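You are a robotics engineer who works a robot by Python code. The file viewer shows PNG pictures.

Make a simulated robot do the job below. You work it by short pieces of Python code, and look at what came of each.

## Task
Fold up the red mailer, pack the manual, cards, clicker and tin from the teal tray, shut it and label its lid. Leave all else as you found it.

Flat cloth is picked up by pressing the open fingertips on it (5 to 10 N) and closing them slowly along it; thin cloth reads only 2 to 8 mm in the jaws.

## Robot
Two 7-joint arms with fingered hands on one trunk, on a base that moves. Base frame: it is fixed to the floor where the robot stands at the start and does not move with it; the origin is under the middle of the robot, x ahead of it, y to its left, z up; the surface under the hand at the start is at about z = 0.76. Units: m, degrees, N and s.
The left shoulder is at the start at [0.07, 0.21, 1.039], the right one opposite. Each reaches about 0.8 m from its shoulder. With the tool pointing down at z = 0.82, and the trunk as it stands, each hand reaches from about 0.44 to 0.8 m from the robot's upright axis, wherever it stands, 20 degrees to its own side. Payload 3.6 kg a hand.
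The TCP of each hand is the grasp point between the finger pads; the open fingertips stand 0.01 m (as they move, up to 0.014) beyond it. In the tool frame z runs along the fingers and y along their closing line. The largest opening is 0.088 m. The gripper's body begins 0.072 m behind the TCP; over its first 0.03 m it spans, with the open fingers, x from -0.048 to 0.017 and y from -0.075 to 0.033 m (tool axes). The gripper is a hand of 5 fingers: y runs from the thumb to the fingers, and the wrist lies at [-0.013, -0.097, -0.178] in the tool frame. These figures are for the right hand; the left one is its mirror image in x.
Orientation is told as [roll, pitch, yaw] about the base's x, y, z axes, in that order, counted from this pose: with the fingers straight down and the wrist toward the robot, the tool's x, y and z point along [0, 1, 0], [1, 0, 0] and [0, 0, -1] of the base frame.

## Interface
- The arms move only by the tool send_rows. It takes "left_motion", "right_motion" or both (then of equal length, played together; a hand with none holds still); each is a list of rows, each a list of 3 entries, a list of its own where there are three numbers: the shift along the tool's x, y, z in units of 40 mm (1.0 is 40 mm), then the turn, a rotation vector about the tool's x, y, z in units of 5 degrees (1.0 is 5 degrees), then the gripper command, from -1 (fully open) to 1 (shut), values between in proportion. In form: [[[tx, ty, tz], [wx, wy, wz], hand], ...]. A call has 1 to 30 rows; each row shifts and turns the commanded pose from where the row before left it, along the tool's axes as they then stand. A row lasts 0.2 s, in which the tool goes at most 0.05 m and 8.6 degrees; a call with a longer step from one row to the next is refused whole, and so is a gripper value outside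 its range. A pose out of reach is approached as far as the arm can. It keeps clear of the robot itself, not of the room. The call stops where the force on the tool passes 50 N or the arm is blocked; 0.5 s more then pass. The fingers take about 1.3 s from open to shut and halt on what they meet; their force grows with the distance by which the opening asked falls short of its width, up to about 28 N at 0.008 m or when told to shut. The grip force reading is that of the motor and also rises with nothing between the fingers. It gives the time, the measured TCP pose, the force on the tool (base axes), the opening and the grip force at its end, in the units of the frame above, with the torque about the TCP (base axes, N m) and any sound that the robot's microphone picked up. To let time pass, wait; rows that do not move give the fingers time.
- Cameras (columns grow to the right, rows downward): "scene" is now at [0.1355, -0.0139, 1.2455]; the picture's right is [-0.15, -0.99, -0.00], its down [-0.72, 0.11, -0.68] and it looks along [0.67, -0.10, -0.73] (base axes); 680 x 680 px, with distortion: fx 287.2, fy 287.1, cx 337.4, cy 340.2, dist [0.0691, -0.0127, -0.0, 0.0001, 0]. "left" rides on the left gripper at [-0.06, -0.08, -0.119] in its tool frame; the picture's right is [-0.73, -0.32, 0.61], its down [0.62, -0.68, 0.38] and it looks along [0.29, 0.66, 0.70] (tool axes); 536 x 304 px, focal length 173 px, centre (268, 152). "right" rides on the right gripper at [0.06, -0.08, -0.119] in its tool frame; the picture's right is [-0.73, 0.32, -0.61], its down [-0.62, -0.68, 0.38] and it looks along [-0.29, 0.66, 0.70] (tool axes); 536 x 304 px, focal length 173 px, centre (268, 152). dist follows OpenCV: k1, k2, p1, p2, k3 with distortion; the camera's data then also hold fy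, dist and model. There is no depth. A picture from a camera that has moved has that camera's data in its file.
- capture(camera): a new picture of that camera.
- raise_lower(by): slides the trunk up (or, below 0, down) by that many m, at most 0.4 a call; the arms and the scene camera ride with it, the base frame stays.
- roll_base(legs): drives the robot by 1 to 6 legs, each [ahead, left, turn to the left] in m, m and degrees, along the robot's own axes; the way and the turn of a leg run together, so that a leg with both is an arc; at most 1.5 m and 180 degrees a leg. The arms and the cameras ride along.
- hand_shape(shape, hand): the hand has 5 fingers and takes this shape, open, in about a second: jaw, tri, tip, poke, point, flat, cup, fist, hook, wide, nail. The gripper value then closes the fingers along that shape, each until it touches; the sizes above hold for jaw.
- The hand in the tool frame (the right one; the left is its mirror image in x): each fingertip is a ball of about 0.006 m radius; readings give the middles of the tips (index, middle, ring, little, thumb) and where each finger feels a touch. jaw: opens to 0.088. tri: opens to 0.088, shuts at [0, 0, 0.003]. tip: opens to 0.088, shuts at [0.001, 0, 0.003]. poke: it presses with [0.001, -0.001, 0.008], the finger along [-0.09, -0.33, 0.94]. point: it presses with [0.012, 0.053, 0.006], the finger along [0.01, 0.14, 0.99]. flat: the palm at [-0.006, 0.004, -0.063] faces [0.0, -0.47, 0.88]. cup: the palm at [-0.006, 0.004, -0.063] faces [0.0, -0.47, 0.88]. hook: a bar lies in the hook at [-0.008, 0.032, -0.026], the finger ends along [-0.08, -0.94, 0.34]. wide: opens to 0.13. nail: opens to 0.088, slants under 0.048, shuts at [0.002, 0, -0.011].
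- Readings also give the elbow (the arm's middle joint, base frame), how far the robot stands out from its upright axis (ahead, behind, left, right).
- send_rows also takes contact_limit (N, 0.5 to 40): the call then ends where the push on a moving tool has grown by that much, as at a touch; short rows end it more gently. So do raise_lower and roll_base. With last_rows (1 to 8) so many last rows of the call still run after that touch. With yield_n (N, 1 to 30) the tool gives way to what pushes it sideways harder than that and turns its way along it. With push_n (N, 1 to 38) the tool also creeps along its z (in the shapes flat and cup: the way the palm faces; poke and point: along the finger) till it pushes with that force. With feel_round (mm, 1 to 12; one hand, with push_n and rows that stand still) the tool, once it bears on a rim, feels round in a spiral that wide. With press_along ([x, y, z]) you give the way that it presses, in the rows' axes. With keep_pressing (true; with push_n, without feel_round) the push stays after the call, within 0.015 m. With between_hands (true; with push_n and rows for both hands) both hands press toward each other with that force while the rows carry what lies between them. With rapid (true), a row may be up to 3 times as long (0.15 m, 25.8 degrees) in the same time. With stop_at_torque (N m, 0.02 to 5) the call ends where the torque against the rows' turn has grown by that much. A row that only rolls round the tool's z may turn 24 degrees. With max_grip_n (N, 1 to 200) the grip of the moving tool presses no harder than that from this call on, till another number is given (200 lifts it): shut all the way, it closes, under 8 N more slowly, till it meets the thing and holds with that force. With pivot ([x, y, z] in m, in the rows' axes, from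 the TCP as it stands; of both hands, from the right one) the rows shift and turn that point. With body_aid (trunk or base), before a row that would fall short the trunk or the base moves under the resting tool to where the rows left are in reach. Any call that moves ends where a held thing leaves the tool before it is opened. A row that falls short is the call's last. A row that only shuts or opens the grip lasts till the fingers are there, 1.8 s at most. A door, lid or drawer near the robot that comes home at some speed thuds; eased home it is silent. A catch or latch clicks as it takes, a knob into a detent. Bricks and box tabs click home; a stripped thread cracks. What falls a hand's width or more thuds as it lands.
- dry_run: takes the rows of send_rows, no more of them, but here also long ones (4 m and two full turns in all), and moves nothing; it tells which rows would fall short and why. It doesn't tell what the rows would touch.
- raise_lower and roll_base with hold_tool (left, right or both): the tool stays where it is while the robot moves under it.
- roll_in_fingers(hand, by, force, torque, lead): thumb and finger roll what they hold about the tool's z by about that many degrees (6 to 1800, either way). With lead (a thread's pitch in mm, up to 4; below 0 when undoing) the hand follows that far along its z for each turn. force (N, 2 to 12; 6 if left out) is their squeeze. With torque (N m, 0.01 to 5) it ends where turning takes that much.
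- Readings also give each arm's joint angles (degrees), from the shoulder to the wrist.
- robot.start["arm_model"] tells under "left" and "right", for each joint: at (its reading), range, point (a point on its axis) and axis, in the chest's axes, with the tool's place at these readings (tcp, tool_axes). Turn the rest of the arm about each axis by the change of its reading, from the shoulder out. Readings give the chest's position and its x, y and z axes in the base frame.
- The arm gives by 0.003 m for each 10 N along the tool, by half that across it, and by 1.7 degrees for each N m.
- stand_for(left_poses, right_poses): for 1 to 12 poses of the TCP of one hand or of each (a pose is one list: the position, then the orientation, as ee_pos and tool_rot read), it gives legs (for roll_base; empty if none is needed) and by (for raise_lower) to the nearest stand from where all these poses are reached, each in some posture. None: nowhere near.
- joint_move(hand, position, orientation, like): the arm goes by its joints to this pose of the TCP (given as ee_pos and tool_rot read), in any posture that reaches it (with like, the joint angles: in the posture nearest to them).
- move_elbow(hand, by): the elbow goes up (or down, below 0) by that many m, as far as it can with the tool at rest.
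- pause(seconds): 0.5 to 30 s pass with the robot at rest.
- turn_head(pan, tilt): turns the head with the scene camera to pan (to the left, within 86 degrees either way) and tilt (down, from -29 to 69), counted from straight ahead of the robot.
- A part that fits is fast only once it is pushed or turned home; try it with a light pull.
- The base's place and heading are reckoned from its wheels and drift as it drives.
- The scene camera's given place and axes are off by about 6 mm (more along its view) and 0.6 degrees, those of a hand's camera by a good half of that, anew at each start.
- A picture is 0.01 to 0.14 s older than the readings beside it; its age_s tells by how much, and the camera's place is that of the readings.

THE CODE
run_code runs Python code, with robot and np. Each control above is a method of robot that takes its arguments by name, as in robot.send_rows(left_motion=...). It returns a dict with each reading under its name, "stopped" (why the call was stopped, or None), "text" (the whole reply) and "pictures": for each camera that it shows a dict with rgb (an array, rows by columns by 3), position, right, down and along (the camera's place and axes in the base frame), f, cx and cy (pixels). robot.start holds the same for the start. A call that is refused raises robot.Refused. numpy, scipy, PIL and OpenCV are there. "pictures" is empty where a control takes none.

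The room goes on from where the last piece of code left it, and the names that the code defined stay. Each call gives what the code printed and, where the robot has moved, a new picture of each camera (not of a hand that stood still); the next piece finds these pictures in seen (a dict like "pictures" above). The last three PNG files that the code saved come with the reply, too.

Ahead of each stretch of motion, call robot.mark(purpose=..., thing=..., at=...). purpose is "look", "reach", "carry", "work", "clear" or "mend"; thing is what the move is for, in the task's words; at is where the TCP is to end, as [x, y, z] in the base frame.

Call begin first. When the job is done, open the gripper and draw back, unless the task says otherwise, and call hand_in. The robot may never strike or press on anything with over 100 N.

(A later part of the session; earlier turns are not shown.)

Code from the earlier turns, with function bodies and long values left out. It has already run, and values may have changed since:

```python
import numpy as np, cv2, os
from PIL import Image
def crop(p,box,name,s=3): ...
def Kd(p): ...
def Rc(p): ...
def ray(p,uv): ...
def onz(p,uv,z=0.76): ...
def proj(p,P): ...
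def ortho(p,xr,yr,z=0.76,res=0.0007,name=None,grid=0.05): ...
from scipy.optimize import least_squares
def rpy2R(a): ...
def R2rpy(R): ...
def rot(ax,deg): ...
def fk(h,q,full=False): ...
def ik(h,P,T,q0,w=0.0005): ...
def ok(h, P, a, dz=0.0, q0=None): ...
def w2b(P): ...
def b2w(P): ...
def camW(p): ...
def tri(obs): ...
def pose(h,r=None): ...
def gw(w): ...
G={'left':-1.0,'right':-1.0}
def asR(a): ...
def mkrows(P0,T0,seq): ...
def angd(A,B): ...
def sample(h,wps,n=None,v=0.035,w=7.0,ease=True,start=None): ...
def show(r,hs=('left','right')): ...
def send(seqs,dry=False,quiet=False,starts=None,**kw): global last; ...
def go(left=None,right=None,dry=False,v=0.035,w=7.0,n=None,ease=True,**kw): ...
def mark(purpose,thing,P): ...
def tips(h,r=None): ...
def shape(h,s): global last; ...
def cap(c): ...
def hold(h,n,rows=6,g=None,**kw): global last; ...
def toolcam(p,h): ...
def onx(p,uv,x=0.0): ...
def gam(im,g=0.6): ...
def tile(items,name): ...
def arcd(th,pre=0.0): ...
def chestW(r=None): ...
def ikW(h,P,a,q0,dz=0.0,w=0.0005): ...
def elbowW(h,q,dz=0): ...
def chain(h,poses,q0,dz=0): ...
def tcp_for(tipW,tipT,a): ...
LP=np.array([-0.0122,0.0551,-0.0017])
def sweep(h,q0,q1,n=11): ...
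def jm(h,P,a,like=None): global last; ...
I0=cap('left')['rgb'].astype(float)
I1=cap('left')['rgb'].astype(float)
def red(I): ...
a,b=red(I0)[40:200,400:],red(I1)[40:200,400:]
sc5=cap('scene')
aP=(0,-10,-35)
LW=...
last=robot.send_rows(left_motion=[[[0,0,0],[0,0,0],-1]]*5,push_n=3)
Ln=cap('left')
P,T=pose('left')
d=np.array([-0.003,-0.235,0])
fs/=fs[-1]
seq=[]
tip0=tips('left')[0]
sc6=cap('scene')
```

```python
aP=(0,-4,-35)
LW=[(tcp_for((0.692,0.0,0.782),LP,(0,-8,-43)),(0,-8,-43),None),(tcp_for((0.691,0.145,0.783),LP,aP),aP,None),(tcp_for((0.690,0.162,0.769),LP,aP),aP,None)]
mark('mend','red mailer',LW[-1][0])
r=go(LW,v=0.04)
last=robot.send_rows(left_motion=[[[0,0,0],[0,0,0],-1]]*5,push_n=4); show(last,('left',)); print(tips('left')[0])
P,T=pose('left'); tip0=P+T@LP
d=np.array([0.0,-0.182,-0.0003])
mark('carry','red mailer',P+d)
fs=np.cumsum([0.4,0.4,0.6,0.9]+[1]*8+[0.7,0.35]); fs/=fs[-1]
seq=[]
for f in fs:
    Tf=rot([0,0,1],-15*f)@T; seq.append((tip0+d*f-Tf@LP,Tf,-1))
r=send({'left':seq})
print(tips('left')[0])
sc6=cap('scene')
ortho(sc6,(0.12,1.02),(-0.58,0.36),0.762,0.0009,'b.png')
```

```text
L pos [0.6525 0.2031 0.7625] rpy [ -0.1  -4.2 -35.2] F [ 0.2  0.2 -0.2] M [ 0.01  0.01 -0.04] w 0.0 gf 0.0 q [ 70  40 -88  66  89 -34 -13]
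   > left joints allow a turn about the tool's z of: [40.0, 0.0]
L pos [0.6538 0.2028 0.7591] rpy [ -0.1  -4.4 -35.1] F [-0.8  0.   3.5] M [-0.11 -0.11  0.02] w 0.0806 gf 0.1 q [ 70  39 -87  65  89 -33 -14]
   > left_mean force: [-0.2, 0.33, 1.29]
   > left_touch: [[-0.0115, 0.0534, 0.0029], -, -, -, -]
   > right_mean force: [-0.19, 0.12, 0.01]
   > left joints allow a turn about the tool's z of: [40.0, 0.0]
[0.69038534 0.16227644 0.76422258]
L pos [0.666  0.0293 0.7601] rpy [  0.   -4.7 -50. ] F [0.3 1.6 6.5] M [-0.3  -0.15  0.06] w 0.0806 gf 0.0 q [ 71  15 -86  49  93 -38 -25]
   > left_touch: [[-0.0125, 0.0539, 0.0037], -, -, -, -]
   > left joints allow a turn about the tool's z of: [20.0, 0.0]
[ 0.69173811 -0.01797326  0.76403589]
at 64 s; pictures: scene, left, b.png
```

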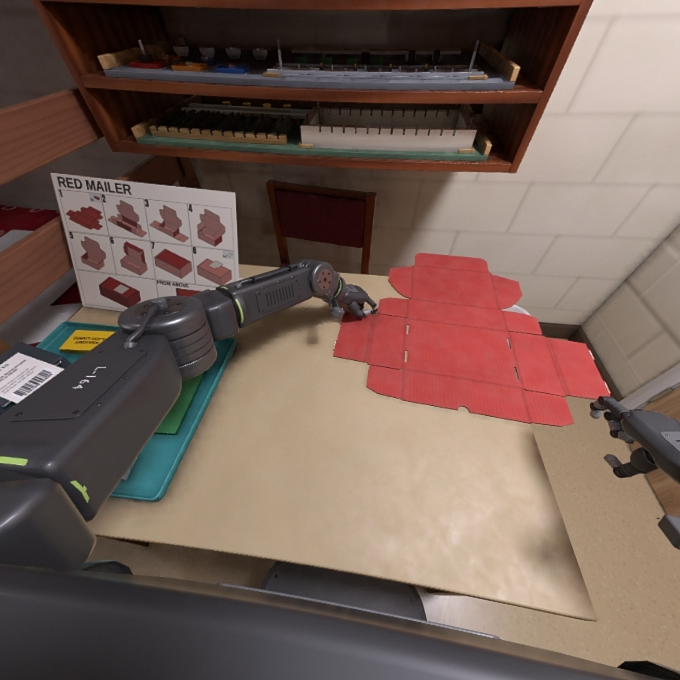

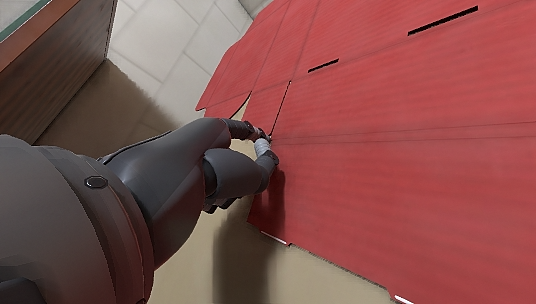

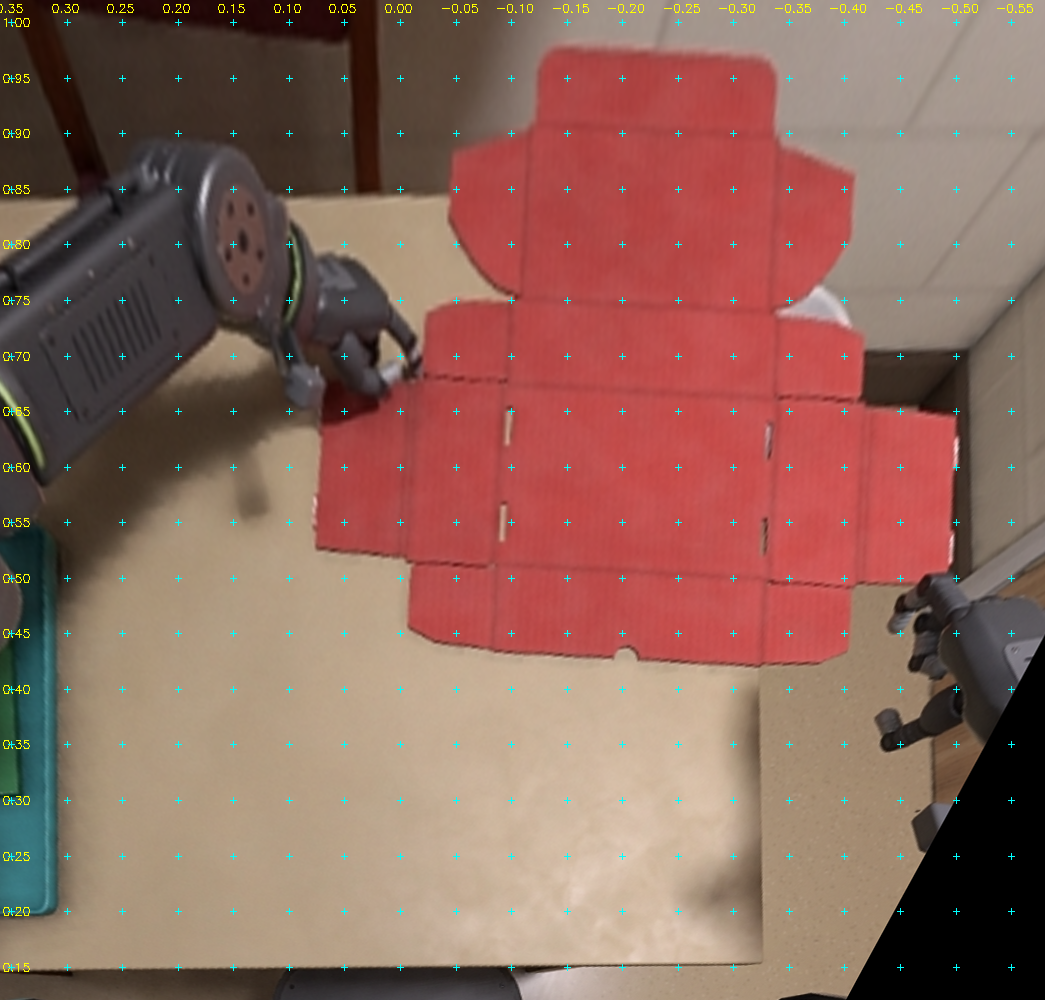

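```python
P,T=pose('left'); d=np.array([-0.016,-0.024,0.0003])
mark('carry','red mailer',P+d)
r=send({'left':[(P+d*f,T,-1) for f in (0.2,0.5,0.8,1.0)]})
aH=(0,-8,-55)
LW=[(tcp_for((0.674,-0.042,0.778),LP,(0,-5,-50)),(0,-5,-50),None),(tcp_for((0.61,-0.16,0.782),LP,aH),aH,None),(tcp_for((0.595,-0.185,0.770),LP,aH),aH,None)]
go(LW,dry=True)
sc6=cap('scene')
ortho(sc6,(0.35,0.85),(-0.55,0.1),0.762,0.0006,'b.png')
Rn=cap('right'); ortho(Rn,(0.35,0.75),(-0.55,-0.1),0.762,0.0005,'a.png')
```

```text
L pos [0.6496 0.0058 0.7591] rpy [  0.1  -4.6 -50. ] F [1.5 1.5 5.3] M [-0.25 -0.12  0.09] w 0.0001 gf 0.0 q [ 72  16 -89  55  88 -36 -15]
   > left_touch: [[-0.012, 0.053, 0.0036], -, -, -, -]
   > left joints allow a turn about the tool's z of: [20.0, 0.0]
every row is in reach
left fingertips at the last pose, as now bent (base frame): [[0.648, -0.367, 0.766], [0.62, -0.305, 0.806], [0.628, -0.295, 0.811], [0.634, -0.287, 0.813], [0.626, -0.347, 0.786]]
at 66 s; pictures: scene, left, b.png, a.png
```

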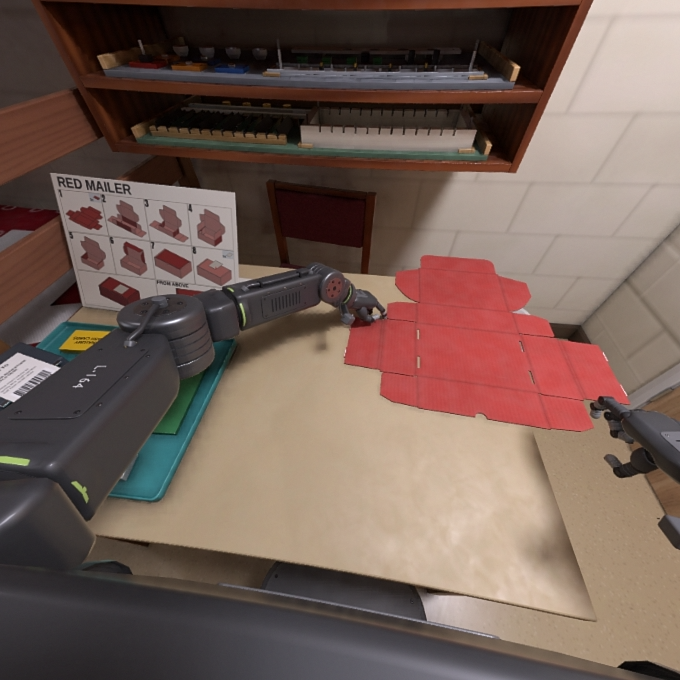

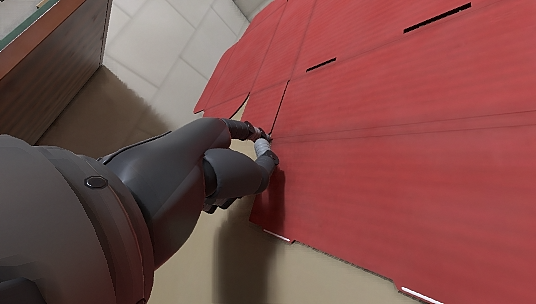

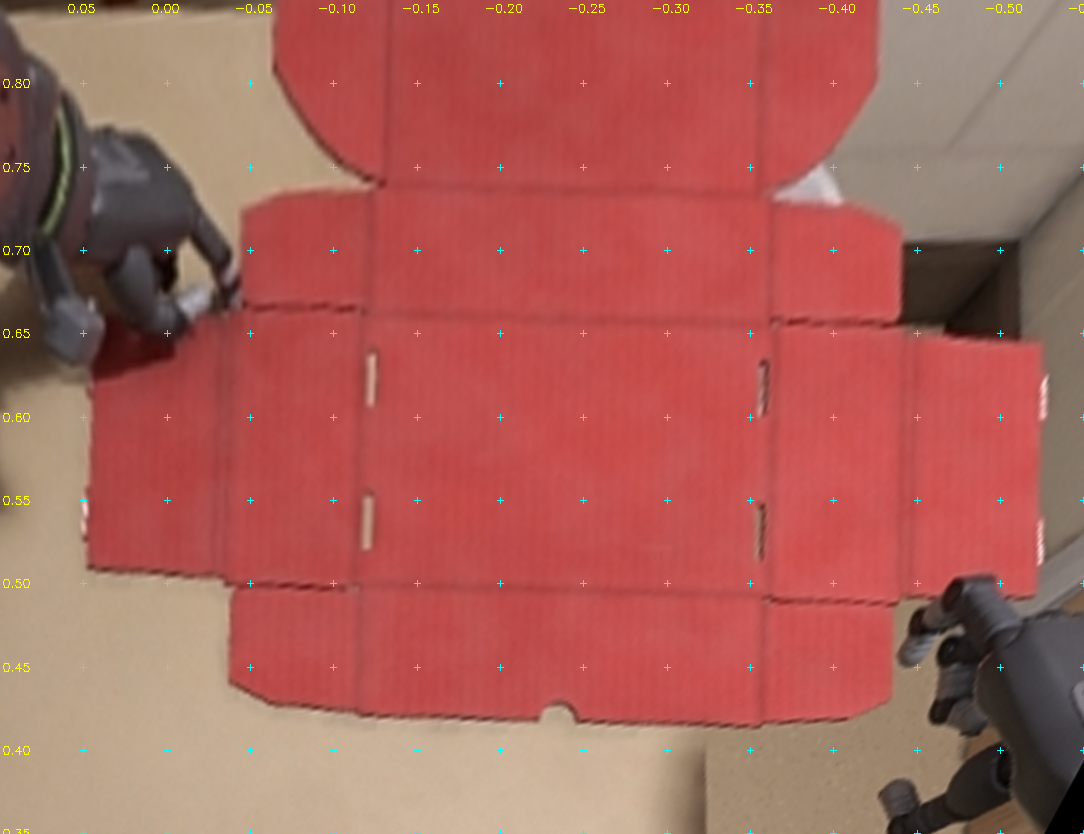

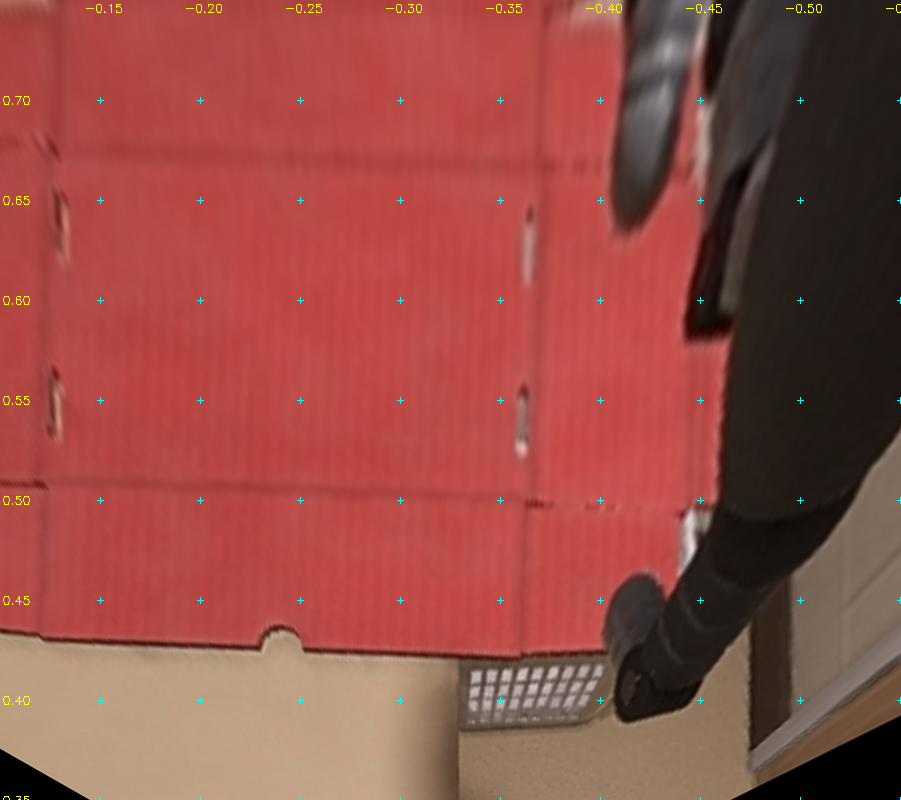

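```python
RT=np.array([0.0,-0.0317,-0.010]); aF=(0,-30,0)
RWp=[(tcp_for((0.385,-0.347,0.775),RT,aF),aF,None),(tcp_for((0.398,-0.346,0.748),RT,aF),aF,None)]
def wallpt(H,th,rho,off,sgn=1):
    t=np.radians(th)
    return np.array([H[0]+sgn*(-rho*np.cos(t)-off*np.sin(t)),H[1],H[2]+rho*np.sin(t)-off*np.cos(t)])
H=(0.4955,-0.345,0.7615)
arc=[(tcp_for(wallpt(H,th,0.069,0.0075),RT,aF),aF,None) for th in (-4,15,30,45,60,75,90,105,120)]
go(right=RWp+arc,dry=True)
mark('reach','red mailer front wall',RWp[-1][0])
r=go(LW,RWp)
mark('work','red mailer: hold the base down',LW[-1][0])
r=hold('left',12,6)
print(tips('left')[0],tips('right')[[0,4]])
Rn=cap('right'); crop(gam(Rn['rgb'],0.7),(160,110,360,280),'b.png',5)
```

```text
every row is in reach
right fingertips at the last pose, as now bent (base frame): [[0.655, -0.528, 0.856], [0.613, -0.542, 0.865], [0.609, -0.557, 0.869], [0.607, -0.567, 0.874], [0.603, -0.536, 0.825]]
L pos [ 0.5734 -0.1348  0.7603] rpy [ -0.1  -7.8 -55.2] F [1.5 0.8 2.3] M [-0.12 -0.01  0.06] w 0.0001 gf 0.0 q [ 72   5 -96  65  66 -32  14]
R pos [ 0.4299 -0.3459  0.755 ] rpy [  0.3 -30.   -0.2] F [-0.1 -0.3 -0.4] M [-0.04  0.02 -0.02] w 0.0495 gf 0.1 q [ 31  84 -83 122 -42 -46 121]
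   > left_touch: [[-0.011, 0.0527, 0.004], -, -, -, -]
   > left joints allow a turn about the tool's z of: [0.0, -100.0]
   > right joints allow a turn about the tool's z of: [50.0, -40.0]
L pos [ 0.5735 -0.1355  0.7583] rpy [ -0.3  -8.7 -55.1] F [-0.1  4.5 10.1] M [-0.51 -0.21  0.06] w 0.0001 gf 0.0 q [ 71   5 -95  64  66 -30  13]
   > left_mean force: [-0.36, 2.8, 6.92]
   > left_still pressing with: 12
   > left_touch: [[-0.0124, 0.0531, 0.0025], -, -, -, -]
   > right_mean force: [-0.02, -0.01, -0.05]
   > left joints allow a turn about the tool's z of: [0.0, -90.0]
[ 0.59431041 -0.18594688  0.76661288] [[ 0.45059242 -0.34505304  0.77929946]
 [ 0.39712168 -0.34566586  0.74830923]]
at 69 s; pictures: scene, right, left, b.png
```

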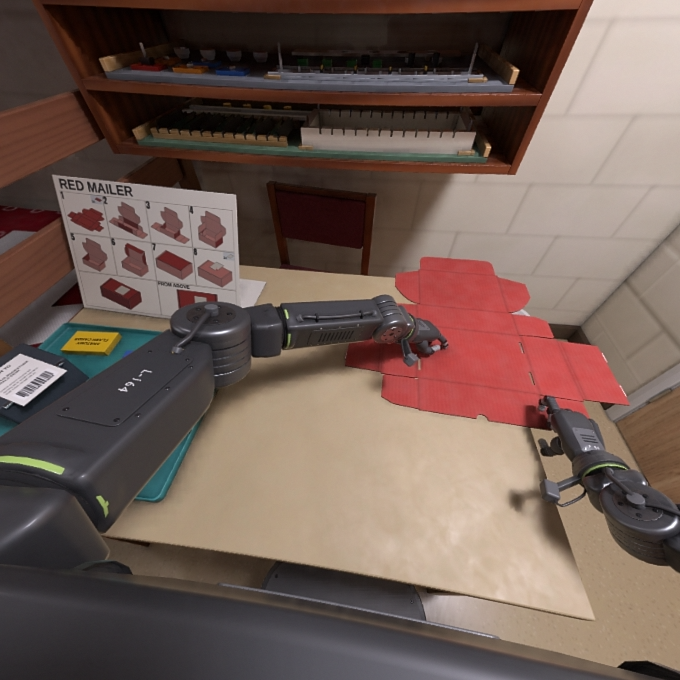

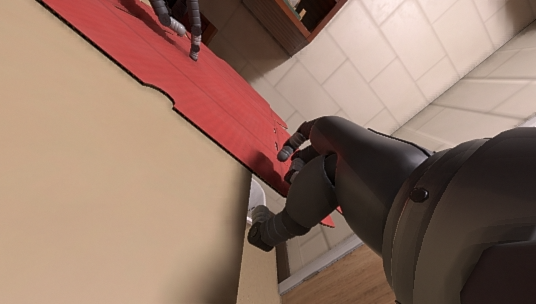

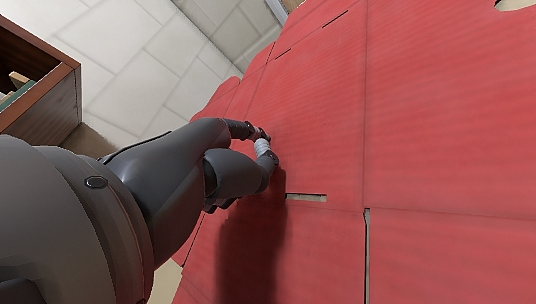

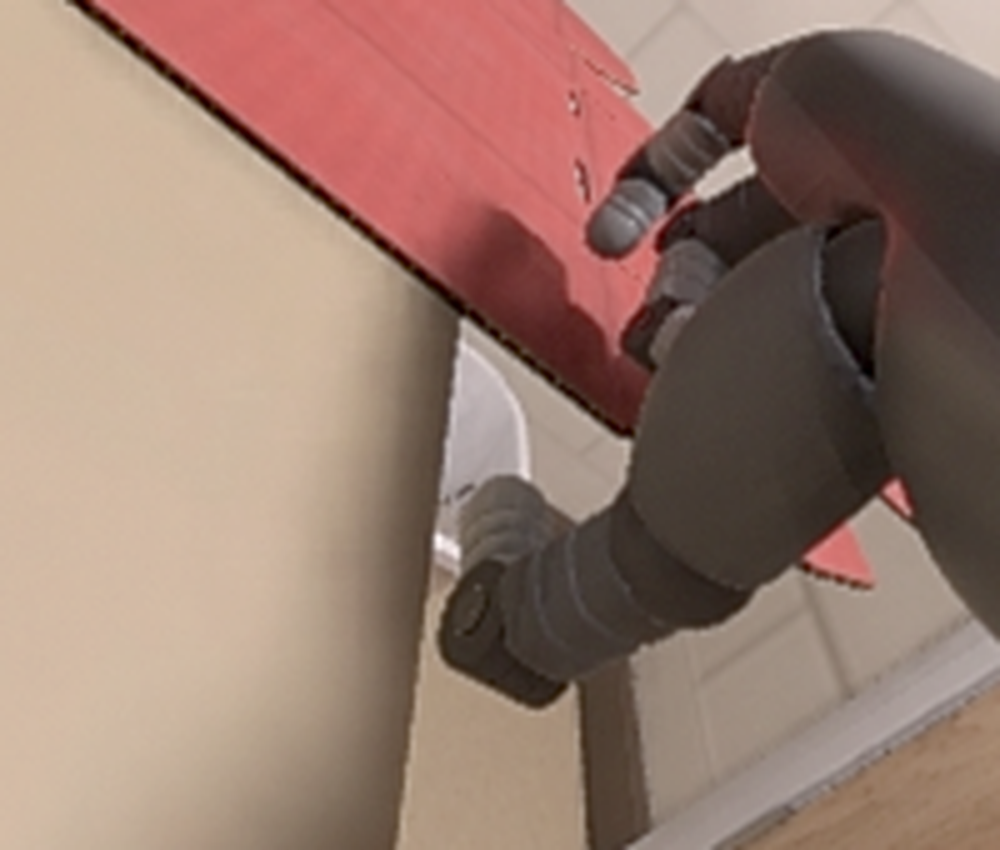

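```python
g=G['right']
seq=[(tcp_for((0.410,-0.346,0.748),RT,aF),aF,g),(tcp_for((0.422,-0.346,0.749),RT,aF),aF,g)]
seq+=[(tcp_for(wallpt(H,th,0.069,0.0075),RT,aF),aF,g) for th in (-1,6,15,25,35,45,55,65,75,85,95,104,112,117,120,120,120)]
mark('work','red mailer front wall',seq[-1][0])
r=send({'right':seq}); show(r,('left',))
print(tips('right')[[0,4]])
```

```text
R pos [ 0.5566 -0.3432  0.8341] rpy [ -0.2 -30.    0.1] F [-3.  -0.6  0. ] M [0.01 0.03 0.04] w 0.0487 gf 0.1 q [ 47  76 -72 112  -4 -36  89]
   > left_mean force: [3.3, 1.69, 13.08]
   > left_still pressing with: 12
   > left_touch: [[-0.0134, 0.0527, 0.0042], -, -, -, -]
   > right_mean force: [-3.99, -1.05, 0.99]
   > right_touch: [-, -, -, -, [0.0036, -0.0292, -0.0063]]
   > right joints allow a turn about the tool's z of: [50.0, -30.0]
L pos [ 0.5758 -0.1366  0.7582] rpy [ -0.5  -9.2 -54.9] F [ 2.9  1.1 13.3] M [-0.73 -0.3   0.2 ] w 0.0805 gf 0.1 q [ 71   5 -95  64  66 -30  13]
   > left_mean force: [3.3, 1.69, 13.08]
   > left_still pressing with: 12
   > left_touch: [[-0.0134, 0.0527, 0.0042], -, -, -, -]
   > right_mean force: [-3.99, -1.05, 0.99]
   > right_touch: [-, -, -, -, [0.0036, -0.0292, -0.0063]]
   > right joints allow a turn about the tool's z of: [50.0, -30.0]
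[[ 0.5775845  -0.34251064  0.85789499]
 [ 0.52396062 -0.34140109  0.82797078]]
at 73 s; pictures: scene, right, left
```

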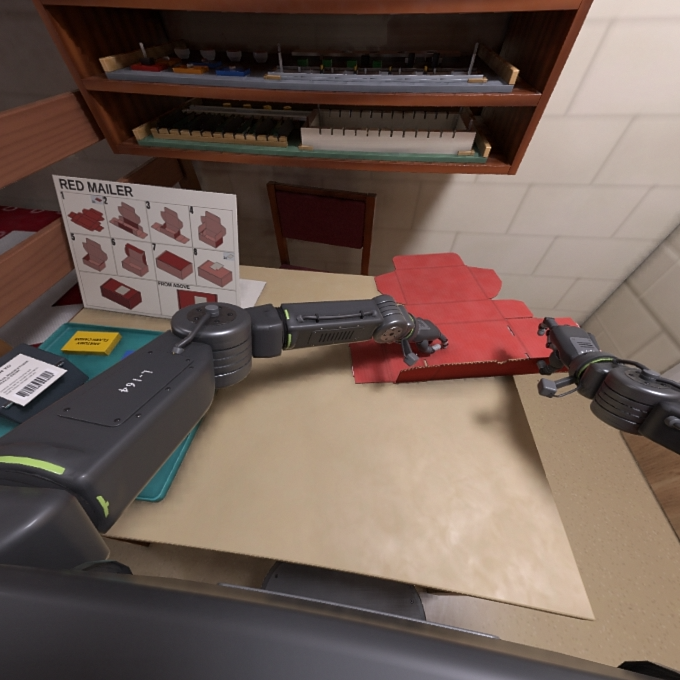

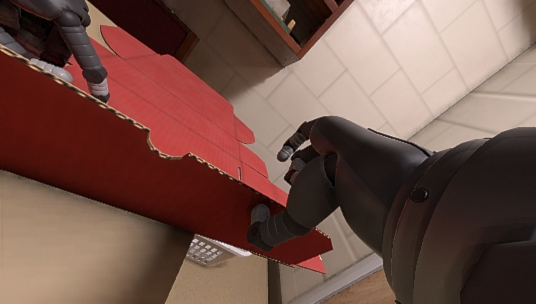

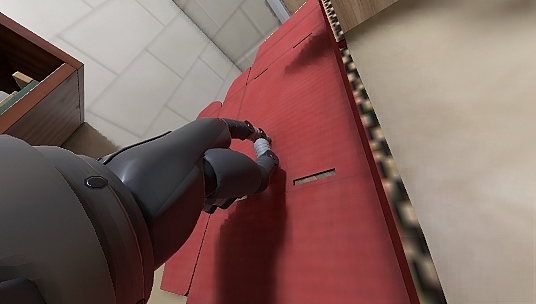

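```python
A_,B_,H_=0.081,0.1225,0.077
def M4(R=np.eye(3),t=(0,0,0)):
    M=np.eye(4); M[:3,:3]=R; M[:3,3]=t; return M
def hinge(p,ax,deg):
    R=rot(ax,deg); p=np.array(p,float); return M4(R,p-R@p)
ZB=0.7615
def blank(s):
    g=lambda k:s.get(k,0.0)
    Tb=M4(rot([0,0,1],g('yaw'))@rot([0,1,0],g('pitch'))@rot([1,0,0],g('roll')),(s['x'],s['y'],s.get('z',ZB)))
    a,b,h=A_,B_,H_; o={}
    def add(n,T,pts): o[n]=(T,np.array([[x,y,0,1] for x,y in pts])@T.T[:,:3])
    add('base',Tb,[(-a,b),(-a,-b),(a,-b),(a,b)])
    Tf=Tb@hinge((-a,0,0),(0,1,0),g('f')); be=0.120
    add('f',Tf,[(-a,be),(-a-h,be),(-a-h,0.011),(-a-h+0.01,0),(-a-h,-0.011),(-a-h,-be),(-a,-be)])
    Tk=Tb@hinge((a,0,0),(0,-1,0),g('b')); add('b',Tk,[(a,be),(a+h,be),(a+h,-be),(a,-be)])
    bl=0.112; l0=a+h; l1=l0+0.157
    Tl=Tk@hinge((l0,0,0),(0,-1,0),g('lid')); add('lid',Tl,[(l0,bl),(l1,bl),(l1,-bl),(l0,-bl)])
    add('tuck',Tl@hinge((l1,0,0),(0,-1,0),g('tuck')),[(l1,0.107),(l1+0.056,0.107),(l1+0.07,0.093),(l1+0.07,-0.093),(l1+0.056,-0.107),(l1,-0.107)])
    for sg,n in((1,'L'),(-1,'R')):
        add('ef'+n,Tf@hinge((0,sg*be,0),(sg,0,0),g('ef'+n)),[(-a-0.003,sg*be),(-a-0.003,sg*0.196),(-a-0.060,sg*0.196),(-a-0.071,sg*0.172),(-a-0.075,sg*be)])
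        add('eb'+n,Tk@hinge((0,sg*be,0),(sg,0,0),g('eb'+n)),[(a+0.003,sg*be),(a+0.003,sg*0.196),(a+0.060,sg*0.196),(a+0.071,sg*0.172),(a+0.075,sg*be)])
        Ts=Tb@hinge((0,sg*b,0),(sg,0,0),g('s'+n)); s1=b+0.078; s2=s1+0.007; s3=s2+0.076
        add('s'+n,Ts,[(-a,sg*b),(-a,sg*s1),(a,sg*s1),(a,sg*b)])
        Tt=Ts@hinge((0,sg*s1,0),(sg,0,0),g('i'+n)/2); Ti=Tt@hinge((0,sg*s2,0),(sg,0,0),g('i'+n)/2)
        add('i'+n,Ti,[(-0.077,sg*s2),(-0.075,sg*s3),(0.075,sg*s3),(0.077,sg*s2)])
        add('d'+n,Tl@hinge((0,sg*bl,0),(sg,0,0),g('d'+n)),[(l0+0.003,sg*bl),(l0+0.012,sg*0.135),(l0+0.035,sg*0.16),(l0+0.068,sg*0.179),(l0+0.127,sg*0.179),(l1-0.006,sg*bl)])
        for k,u in(('1',-0.043),('2',0.043)): add('slot'+n+k,Tb,[(u-0.017,sg*0.116),(u+0.017,sg*0.116)])
    return o
def overlay(p,s,box=None,sc=3,name='a.png',g=0.8,extra=None,only=None):
    h,w=p['rgb'].shape[:2]; box=box or (0,0,w,h)
    im=Image.fromarray(gam(p['rgb'],g)).crop(box); im=np.array(im.resize((int(im.width*sc),int(im.height*sc)),Image.BICUBIC))
    f=lambda P:(proj(p,P)+0.5-box[:2])*sc
    if s:
      for n,(T,P) in blank(s).items():
        if only and n not in only: continue
        for i in range(len(P)):
            uv=f(np.linspace(P[i],P[(i+1)%len(P)],8))
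            for j in range(7):
                if np.abs(uv[j:j+2]).max()<5000: cv2.line(im,tuple(np.round(uv[j]*8).astype(int)),tuple(np.round(uv[j+1]*8).astype(int)),(0,255,255),1,cv2.LINE_AA,3)
    if extra is not None:
        for q in f(extra): 
            if np.abs(q).max()<5000: cv2.circle(im,tuple(np.round(q).astype(int)),4,(255,255,0),1)
    if name: Image.fromarray(im).save(name)
    return im
sc7=cap('scene'); Rn=cap('right'); Ln=cap('left')
ortho(sc7,(0.40,1.02),(-0.6,0.1),0.762,0.0007,'b.png')
overlay(sc7,None,(335,240,625,400),4,'a.png')
```

```text
at 73 s; pictures: b.png, a.png
```

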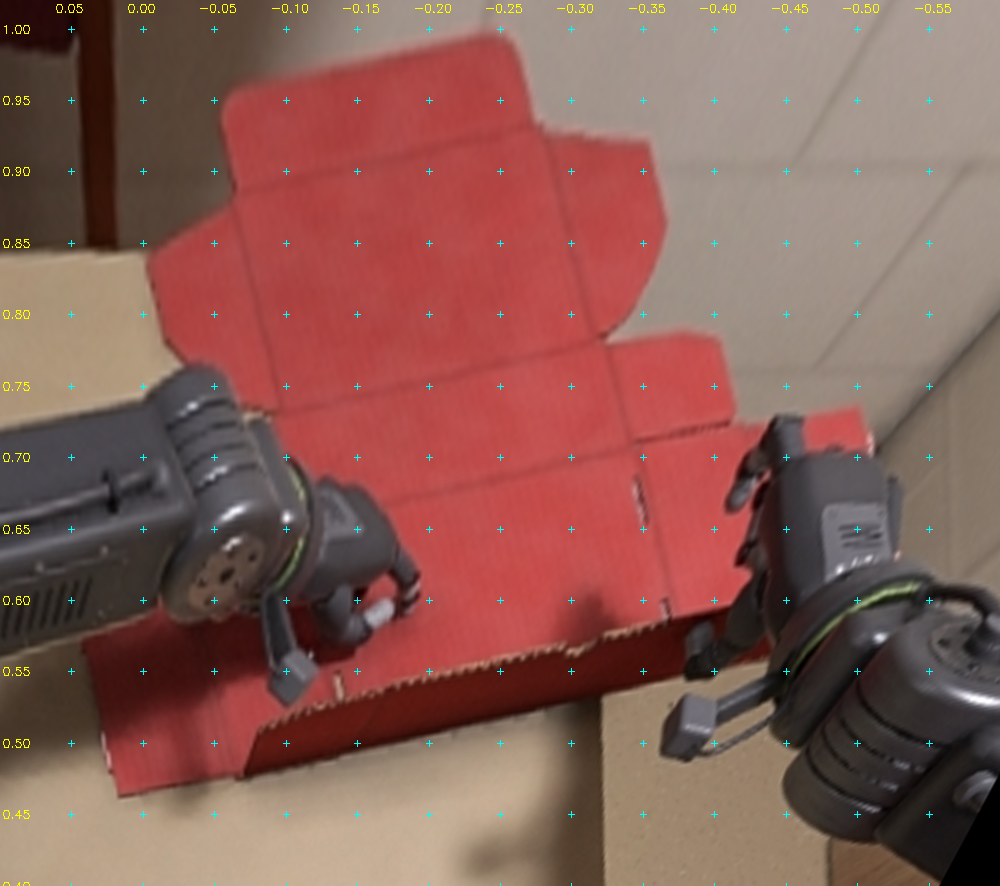

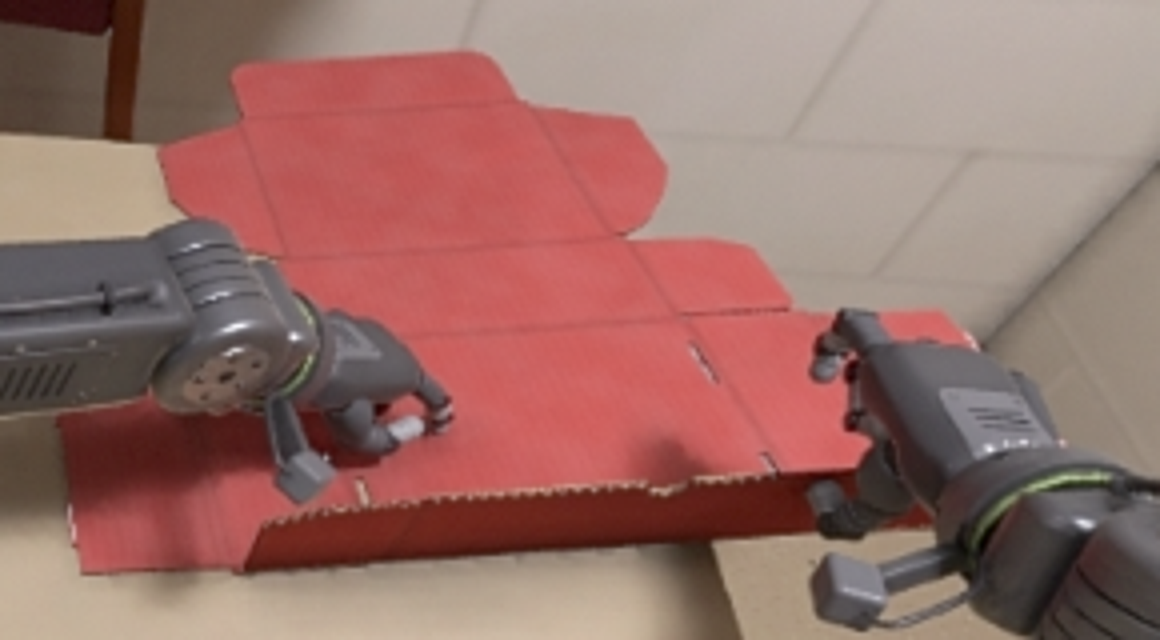

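```python
st=dict(x=0.606,y=-0.245,yaw=12.0,f=80)
def box2w(p,s=None):
    s=s or st; return rot([0,0,1],s['yaw'])@np.array([p[0],p[1],0])+[s['x'],s['y'],p[2]]
def w2box(P,s=None):
    s=s or st; q=rot([0,0,1],-s['yaw'])@(np.array(P)-[s['x'],s['y'],0]); return q
def fpt(th,v,rho=0.068,off=0.0075,s=None): return box2w(wallpt((-A_,v,ZB),th,rho,off),s)
aF=(0,-30,8)
wp=[(tcp_for(fpt(62,-0.066),RT,(0,-30,3)),(0,-30,3),None),(tcp_for(fpt(45,-0.035),RT,aF),aF,None)]
mark('mend','red mailer front wall',wp[-1][0])
r=go(right=wp,v=0.016)
mark('work','red mailer: hold the base down',pose('left')[0])
r=hold('left',26,4)
sc7=cap('scene'); Rn=cap('right')
print(w2box(tips('right')[4]))
overlay(sc7,dict(st,f=60),(335,240,625,400),4,'a.png')
overlay(Rn,dict(st,f=60),None,2,'b.png')
```

```text
R pos [ 0.5154 -0.305   0.8101] rpy [ -0.1 -30.3   8. ] F [-0.  -0.2 -0.6] M [-0.01  0.    0.02] w 0.0491 gf 0.1 q [ 39  78 -72 118 -17 -33  96]
   > left_still pressing with: 12
   > left_touch: [[-0.0118, 0.0532, 0.0036], -, -, -, -]
   > right_touch: [-, -, -, -, [-0.0003, -0.026, -0.0128]]
   > right joints allow a turn about the tool's z of: [50.0, -300.0]
L pos [ 0.5772 -0.1355  0.7552] rpy [ -0.6 -10.2 -55.1] F [-2.1  8.8 21.1] M [-1.2  -0.46  0.06] w 0.0 gf 0.0 q [ 70   5 -95  63  66 -29  12]
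   > left_mean force: [-2.29, 6.75, 18.85]
   > left_still pressing with: 26
   > left_touch: [[-0.0147, 0.0557, 0.0035], -, -, -, -]
   > right_mean force: [-0.46, -0.3, -0.71]
   > right_touch: [-, -, -, -, [0.0005, -0.0257, -0.0116]]
   > left joints allow a turn about the tool's z of: [0.0, 0.0]
[-0.13268329 -0.03683869  0.80445287]
at 77 s; pictures: scene, right, left, a.png, b.png
```

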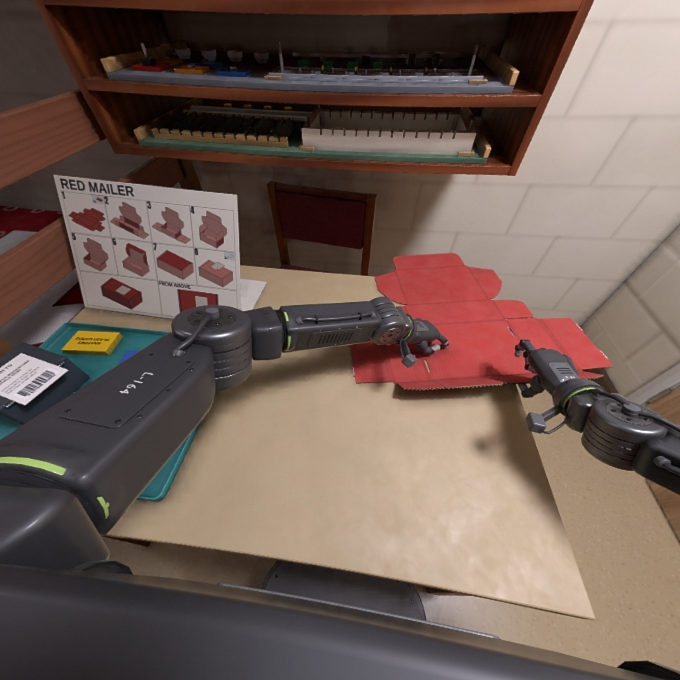

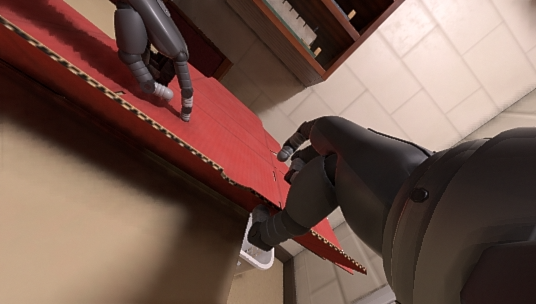

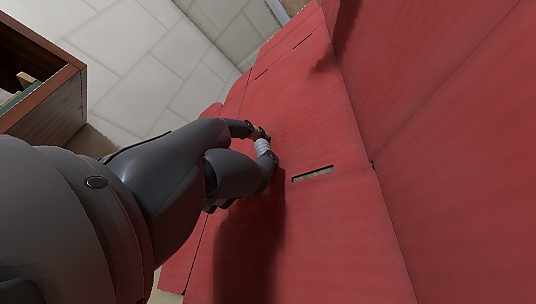

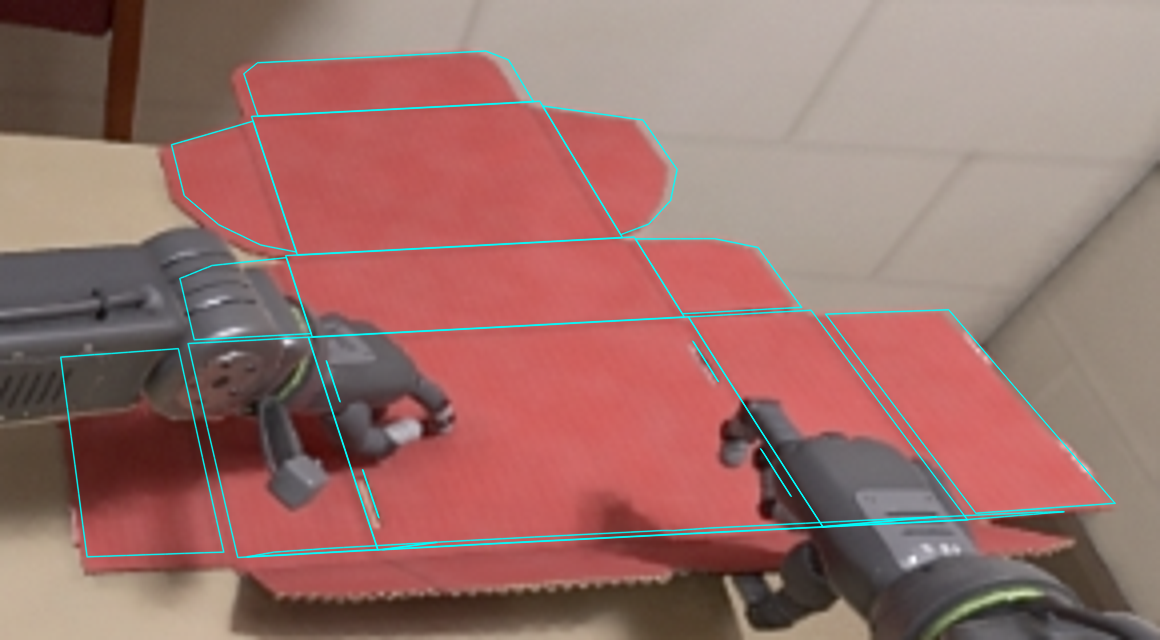

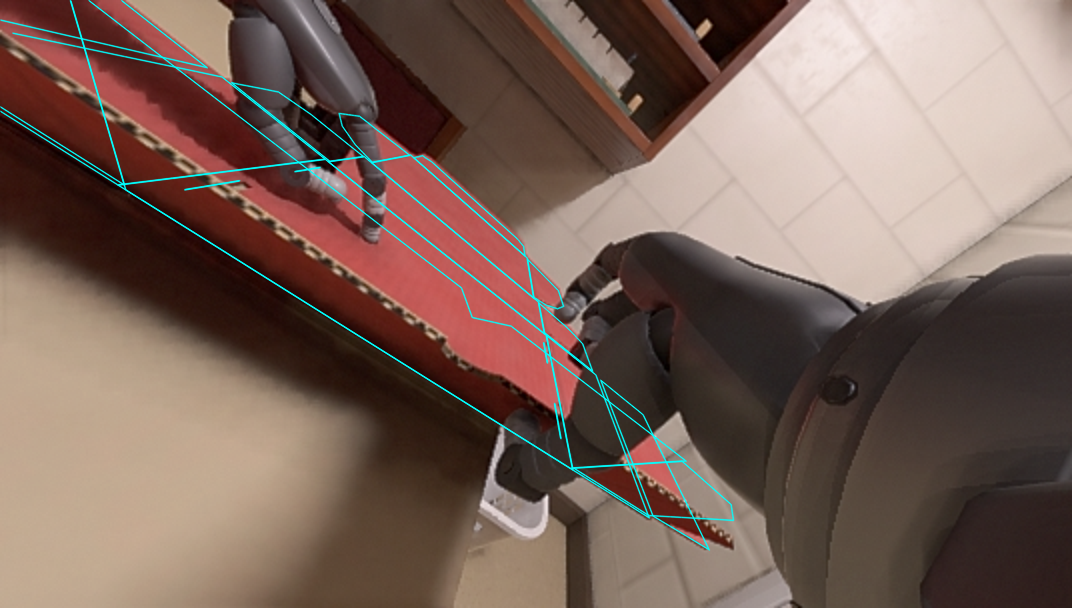

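```python
st=dict(x=0.603,y=-0.240,yaw=12.5,f=40)
def holdv(h,n,rows=6,keep=True):
    global last
    P,T=pose(h); dn=[float(x) for x in T.T@np.array([0,0,-1.])]
    last=robot.send_rows(**{h+'_motion':[[[0,0,0],[0,0,0],G[h]]]*rows},push_n=n,keep_pressing=keep,press_along=dn); show(last,(h,)); return last
aH=(0,-4,-52)
tipH=box2w((0.05,0.035,0.769)); print(tipH)
P,T=pose('left')
LW=[(P+[0,0,0.022],aH,None),(tcp_for(tipH+[0,0,0.006],LP,aH)+[0,0,0.008],aH,None),(tcp_for(tipH,LP,aH)+[0,0,0.009],aH,None)]
wp=[(tcp_for(fpt(30,-0.03),RT,aF),aF,None)]
go(LW,wp,dry=True)
mark('mend','red mailer: hold the base down',LW[-1][0])
r=go(LW,wp,v=0.02)
print(tips('left')[0])
r=holdv('left',22,8)
print(tips('left')[0])
sc7=cap('scene'); Rn=cap('right')
overlay(sc7,dict(st,f=38),(335,240,625,400),4,'a.png')
overlay(Rn,dict(st,f=38),None,2,'b.png',only=['f','efL','efR','base'])
```

```text
[ 0.64423941 -0.19500766  0.769     ]
every row is in reach
left fingertips at the last pose, as now bent (base frame): [[0.699, -0.373, 0.763], [0.669, -0.316, 0.809], [0.677, -0.306, 0.814], [0.683, -0.298, 0.817], [0.677, -0.356, 0.785]]
right fingertips at the last pose, as now bent (base frame): [[0.593, -0.484, 0.818], [0.554, -0.504, 0.827], [0.552, -0.519, 0.831], [0.551, -0.529, 0.836], [0.542, -0.499, 0.788]]
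L pos [ 0.6181 -0.1468  0.7658] rpy [  0.3  -2.2 -52.4] F [-3.1  2.4  9.2] M [-0.51 -0.19 -0.09] w 0.0805 gf 0.1 q [ 72  -9 -89  37  80 -39  -8]
R pos [ 0.5019 -0.2961  0.7958] rpy [  0.3 -29.8   7.7] F [0.6 0.8 0.9] M [ 0.01 -0.    0.  ] w 0.0495 gf 0.1 q [ 36  77 -72 119 -21 -35  99]
   > left_touch: [[-0.0129, 0.0542, 0.0051], -, -, -, -]
   > left joints allow a turn about the tool's z of: [0.0, 0.0]
   > right joints allow a turn about the tool's z of: [50.0, -290.0]
[ 0.64025717 -0.19376742  0.76708864]
L pos [ 0.6194 -0.1491  0.7605] rpy [  0.   -4.2 -52.1] F [-1.1  4.6 23.6] M [-1.25 -0.56  0.01] w 0.0 gf 0.1 q [ 70 -10 -88  35  80 -36 -10]
   > left_mean force: [-2.97, 4.72, 17.75]
   > left_still pressing with: 22
   > left_touch: [[-0.0139, 0.0584, 0.0018], -, -, -, -]
   > right_mean force: [0.09, -0.26, 0.27]
   > left joints allow a turn about the tool's z of: [0.0, 0.0]
[ 0.64477499 -0.20056361  0.76592714]
at 82 s; pictures: scene, right, left, a.png, b.png
```

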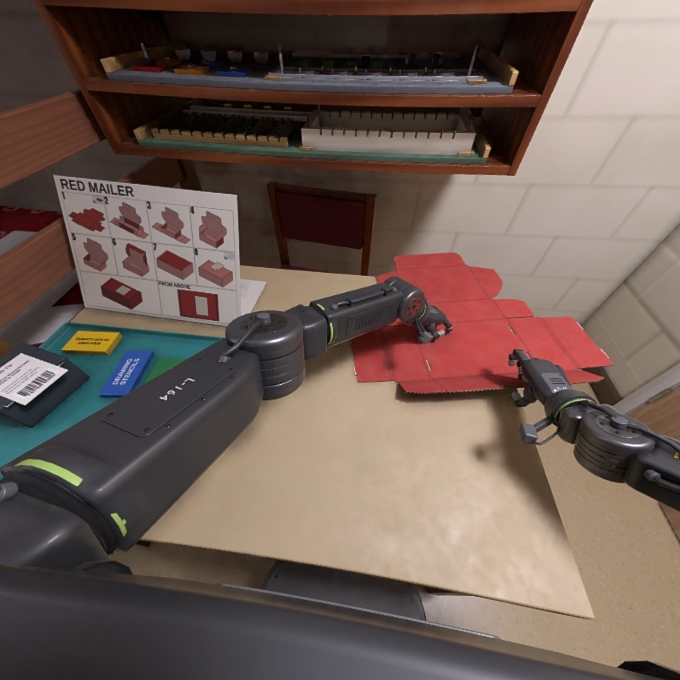

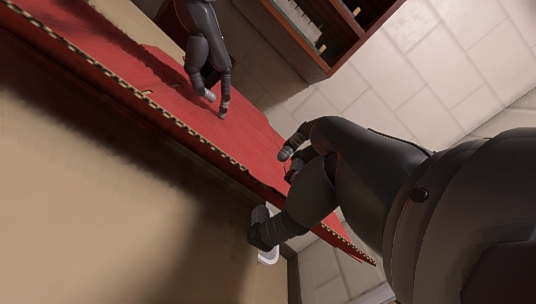

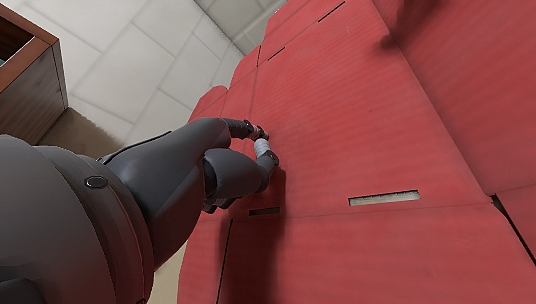

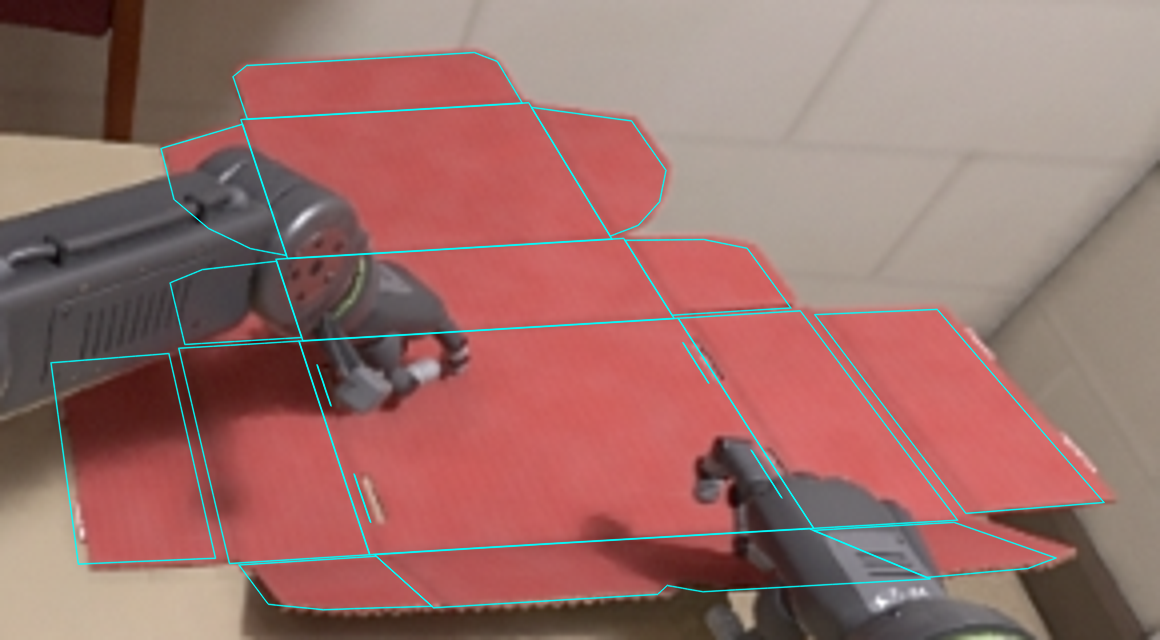

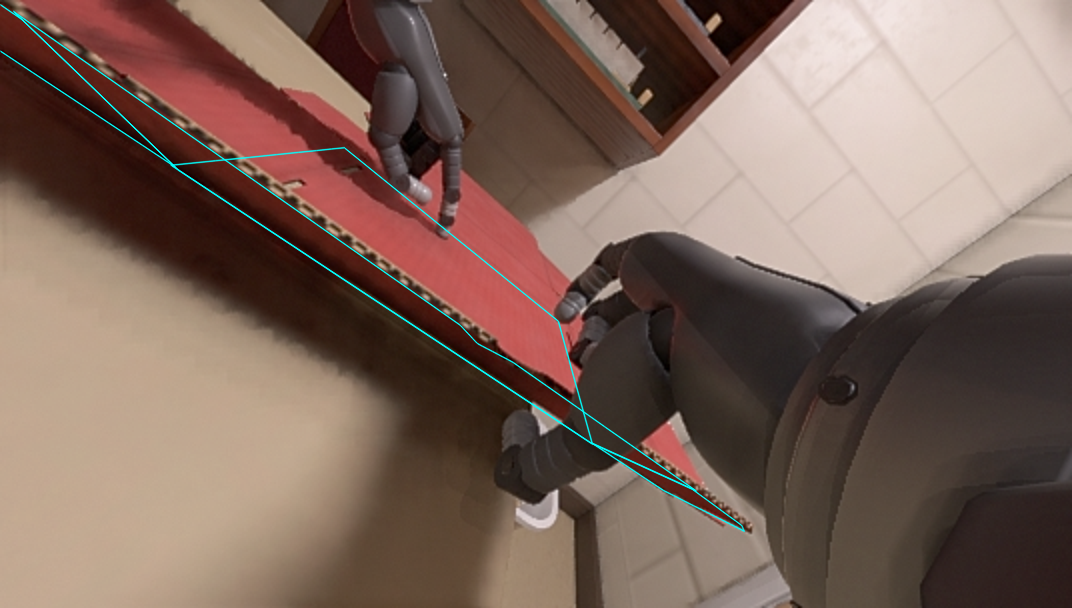

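```python
def fit(s,keys,obs,verbose=True):
    # obs: (cam, box, scale, [(panel,idx,u,v),...])
    def res(x):
        t=dict(s); t.update({k:(v/1000 if k in('x','y','z') else v) for k,v in zip(keys,x)}); B=blank(t); out=[]
        for cam,box,sc,pts in obs:
            for n,i,u,v in pts:
                out+=list(proj(cam,B[n][1][i])[0]-(np.array([u,v])/sc+box[:2]-0.5))
        return out
    x0=[s.get(k,ZB if k=='z' else 0)*(1000 if k in('x','y','z') else 1) for k in keys]
    q=least_squares(res,x0); t=dict(s); t.update({k:round(float(v/1000 if k in('x','y','z') else v),4) for k,v in zip(keys,q.x)})
    if verbose: print(t,'res',np.round(q.fun,1))
    return t
bx=(335,240,625,400)
st=fit(st,['x','y','yaw','f'],[(sc7,bx,4,[('slotL1',0,379,523),('slotL1',1,364,477),('slotR2',1,694,341),('slotR2',0,721,380),('iR',1,1115,502),('iR',2,947,307),('iL',1,91,570),('ebR',1,798,305),('efR',2,1076,552),('efL',2,275,606)])])
g=G['right']; aF=(0,-28,10)
seq=[(tcp_for(fpt(th,-0.03),RT,aF),aF,g) for th in (36,45,56,67,78,89,100,110,119,126,131,135,135,135)]
mark('work','red mailer front wall',seq[-1][0])
r=send({'right':seq}); print(w2box(tips('right')[4]))
Rm=cap('right'); scm=cap('scene')
seq=[(tcp_for(fpt(th,-0.03),RT,aF),aF,g) for th in (130,120,108,96,86,80)]
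mark('clear','red mailer front wall',seq[-1][0])
r=send({'right':seq})
sc7=cap('scene'); Rn=cap('right')
overlay(scm,dict(st,f=135),bx,4,'c.png')
overlay(sc7,dict(st,f=90),bx,4,'a.png')
overlay(Rn,dict(st,f=90),None,2,'b.png',only=['f','efL','efR','base'])
```

```text
{'x': 0.6026, 'y': -0.2461, 'yaw': 12.8064, 'f': 40.0562} res [ 0.8  0.4  0.2 -0.3 -0.5  0.5 -0.7  0.8  0.1 -0.1 -0.4  0.4 -0.3 -0.6
  0.4  0.6 -1.4  0.4  1.8 -0.6]
R pos [ 0.603  -0.2779  0.8216] rpy [ -0.3 -28.2  10.3] F [-3.1 -1.6  0.5] M [-0.02  0.04  0.01] w 0.0495 gf 0.0 q [ 56  64 -78 102   7 -29  75]
   > left_mean force: [3.81, -0.41, 22.95]
   > left_still pressing with: 22
   > left_touch: [[-0.0143, 0.0563, 0.003], -, -, -, -]
   > right_mean force: [-3.35, -1.95, 0.6]
   > right_touch: [-, -, -, -, [-0.004, -0.0264, -0.0029]]
   > right joints allow a turn about the tool's z of: [60.0, -310.0]
[-0.03957029 -0.03088057  0.81668562]
R pos [ 0.5468 -0.292   0.831 ] rpy [  0.3 -27.8  10. ] F [-0.4 -1.  -0.2] M [-0.01  0.04  0.  ] w 0.0492 gf 0.1 q [ 50  74 -75 115   2 -31  80]
   > left_still pressing with: 22
   > left_touch: [[-0.0136, 0.0554, 0.0038], -, -, -, -]
   > right_touch: [-, -, -, -, [0.0004, -0.0259, -0.0089]]
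   > right joints allow a turn about the tool's z of: [50.0, -30.0]
at 87 s; pictures: scene, right, c.png, a.png, b.png
```

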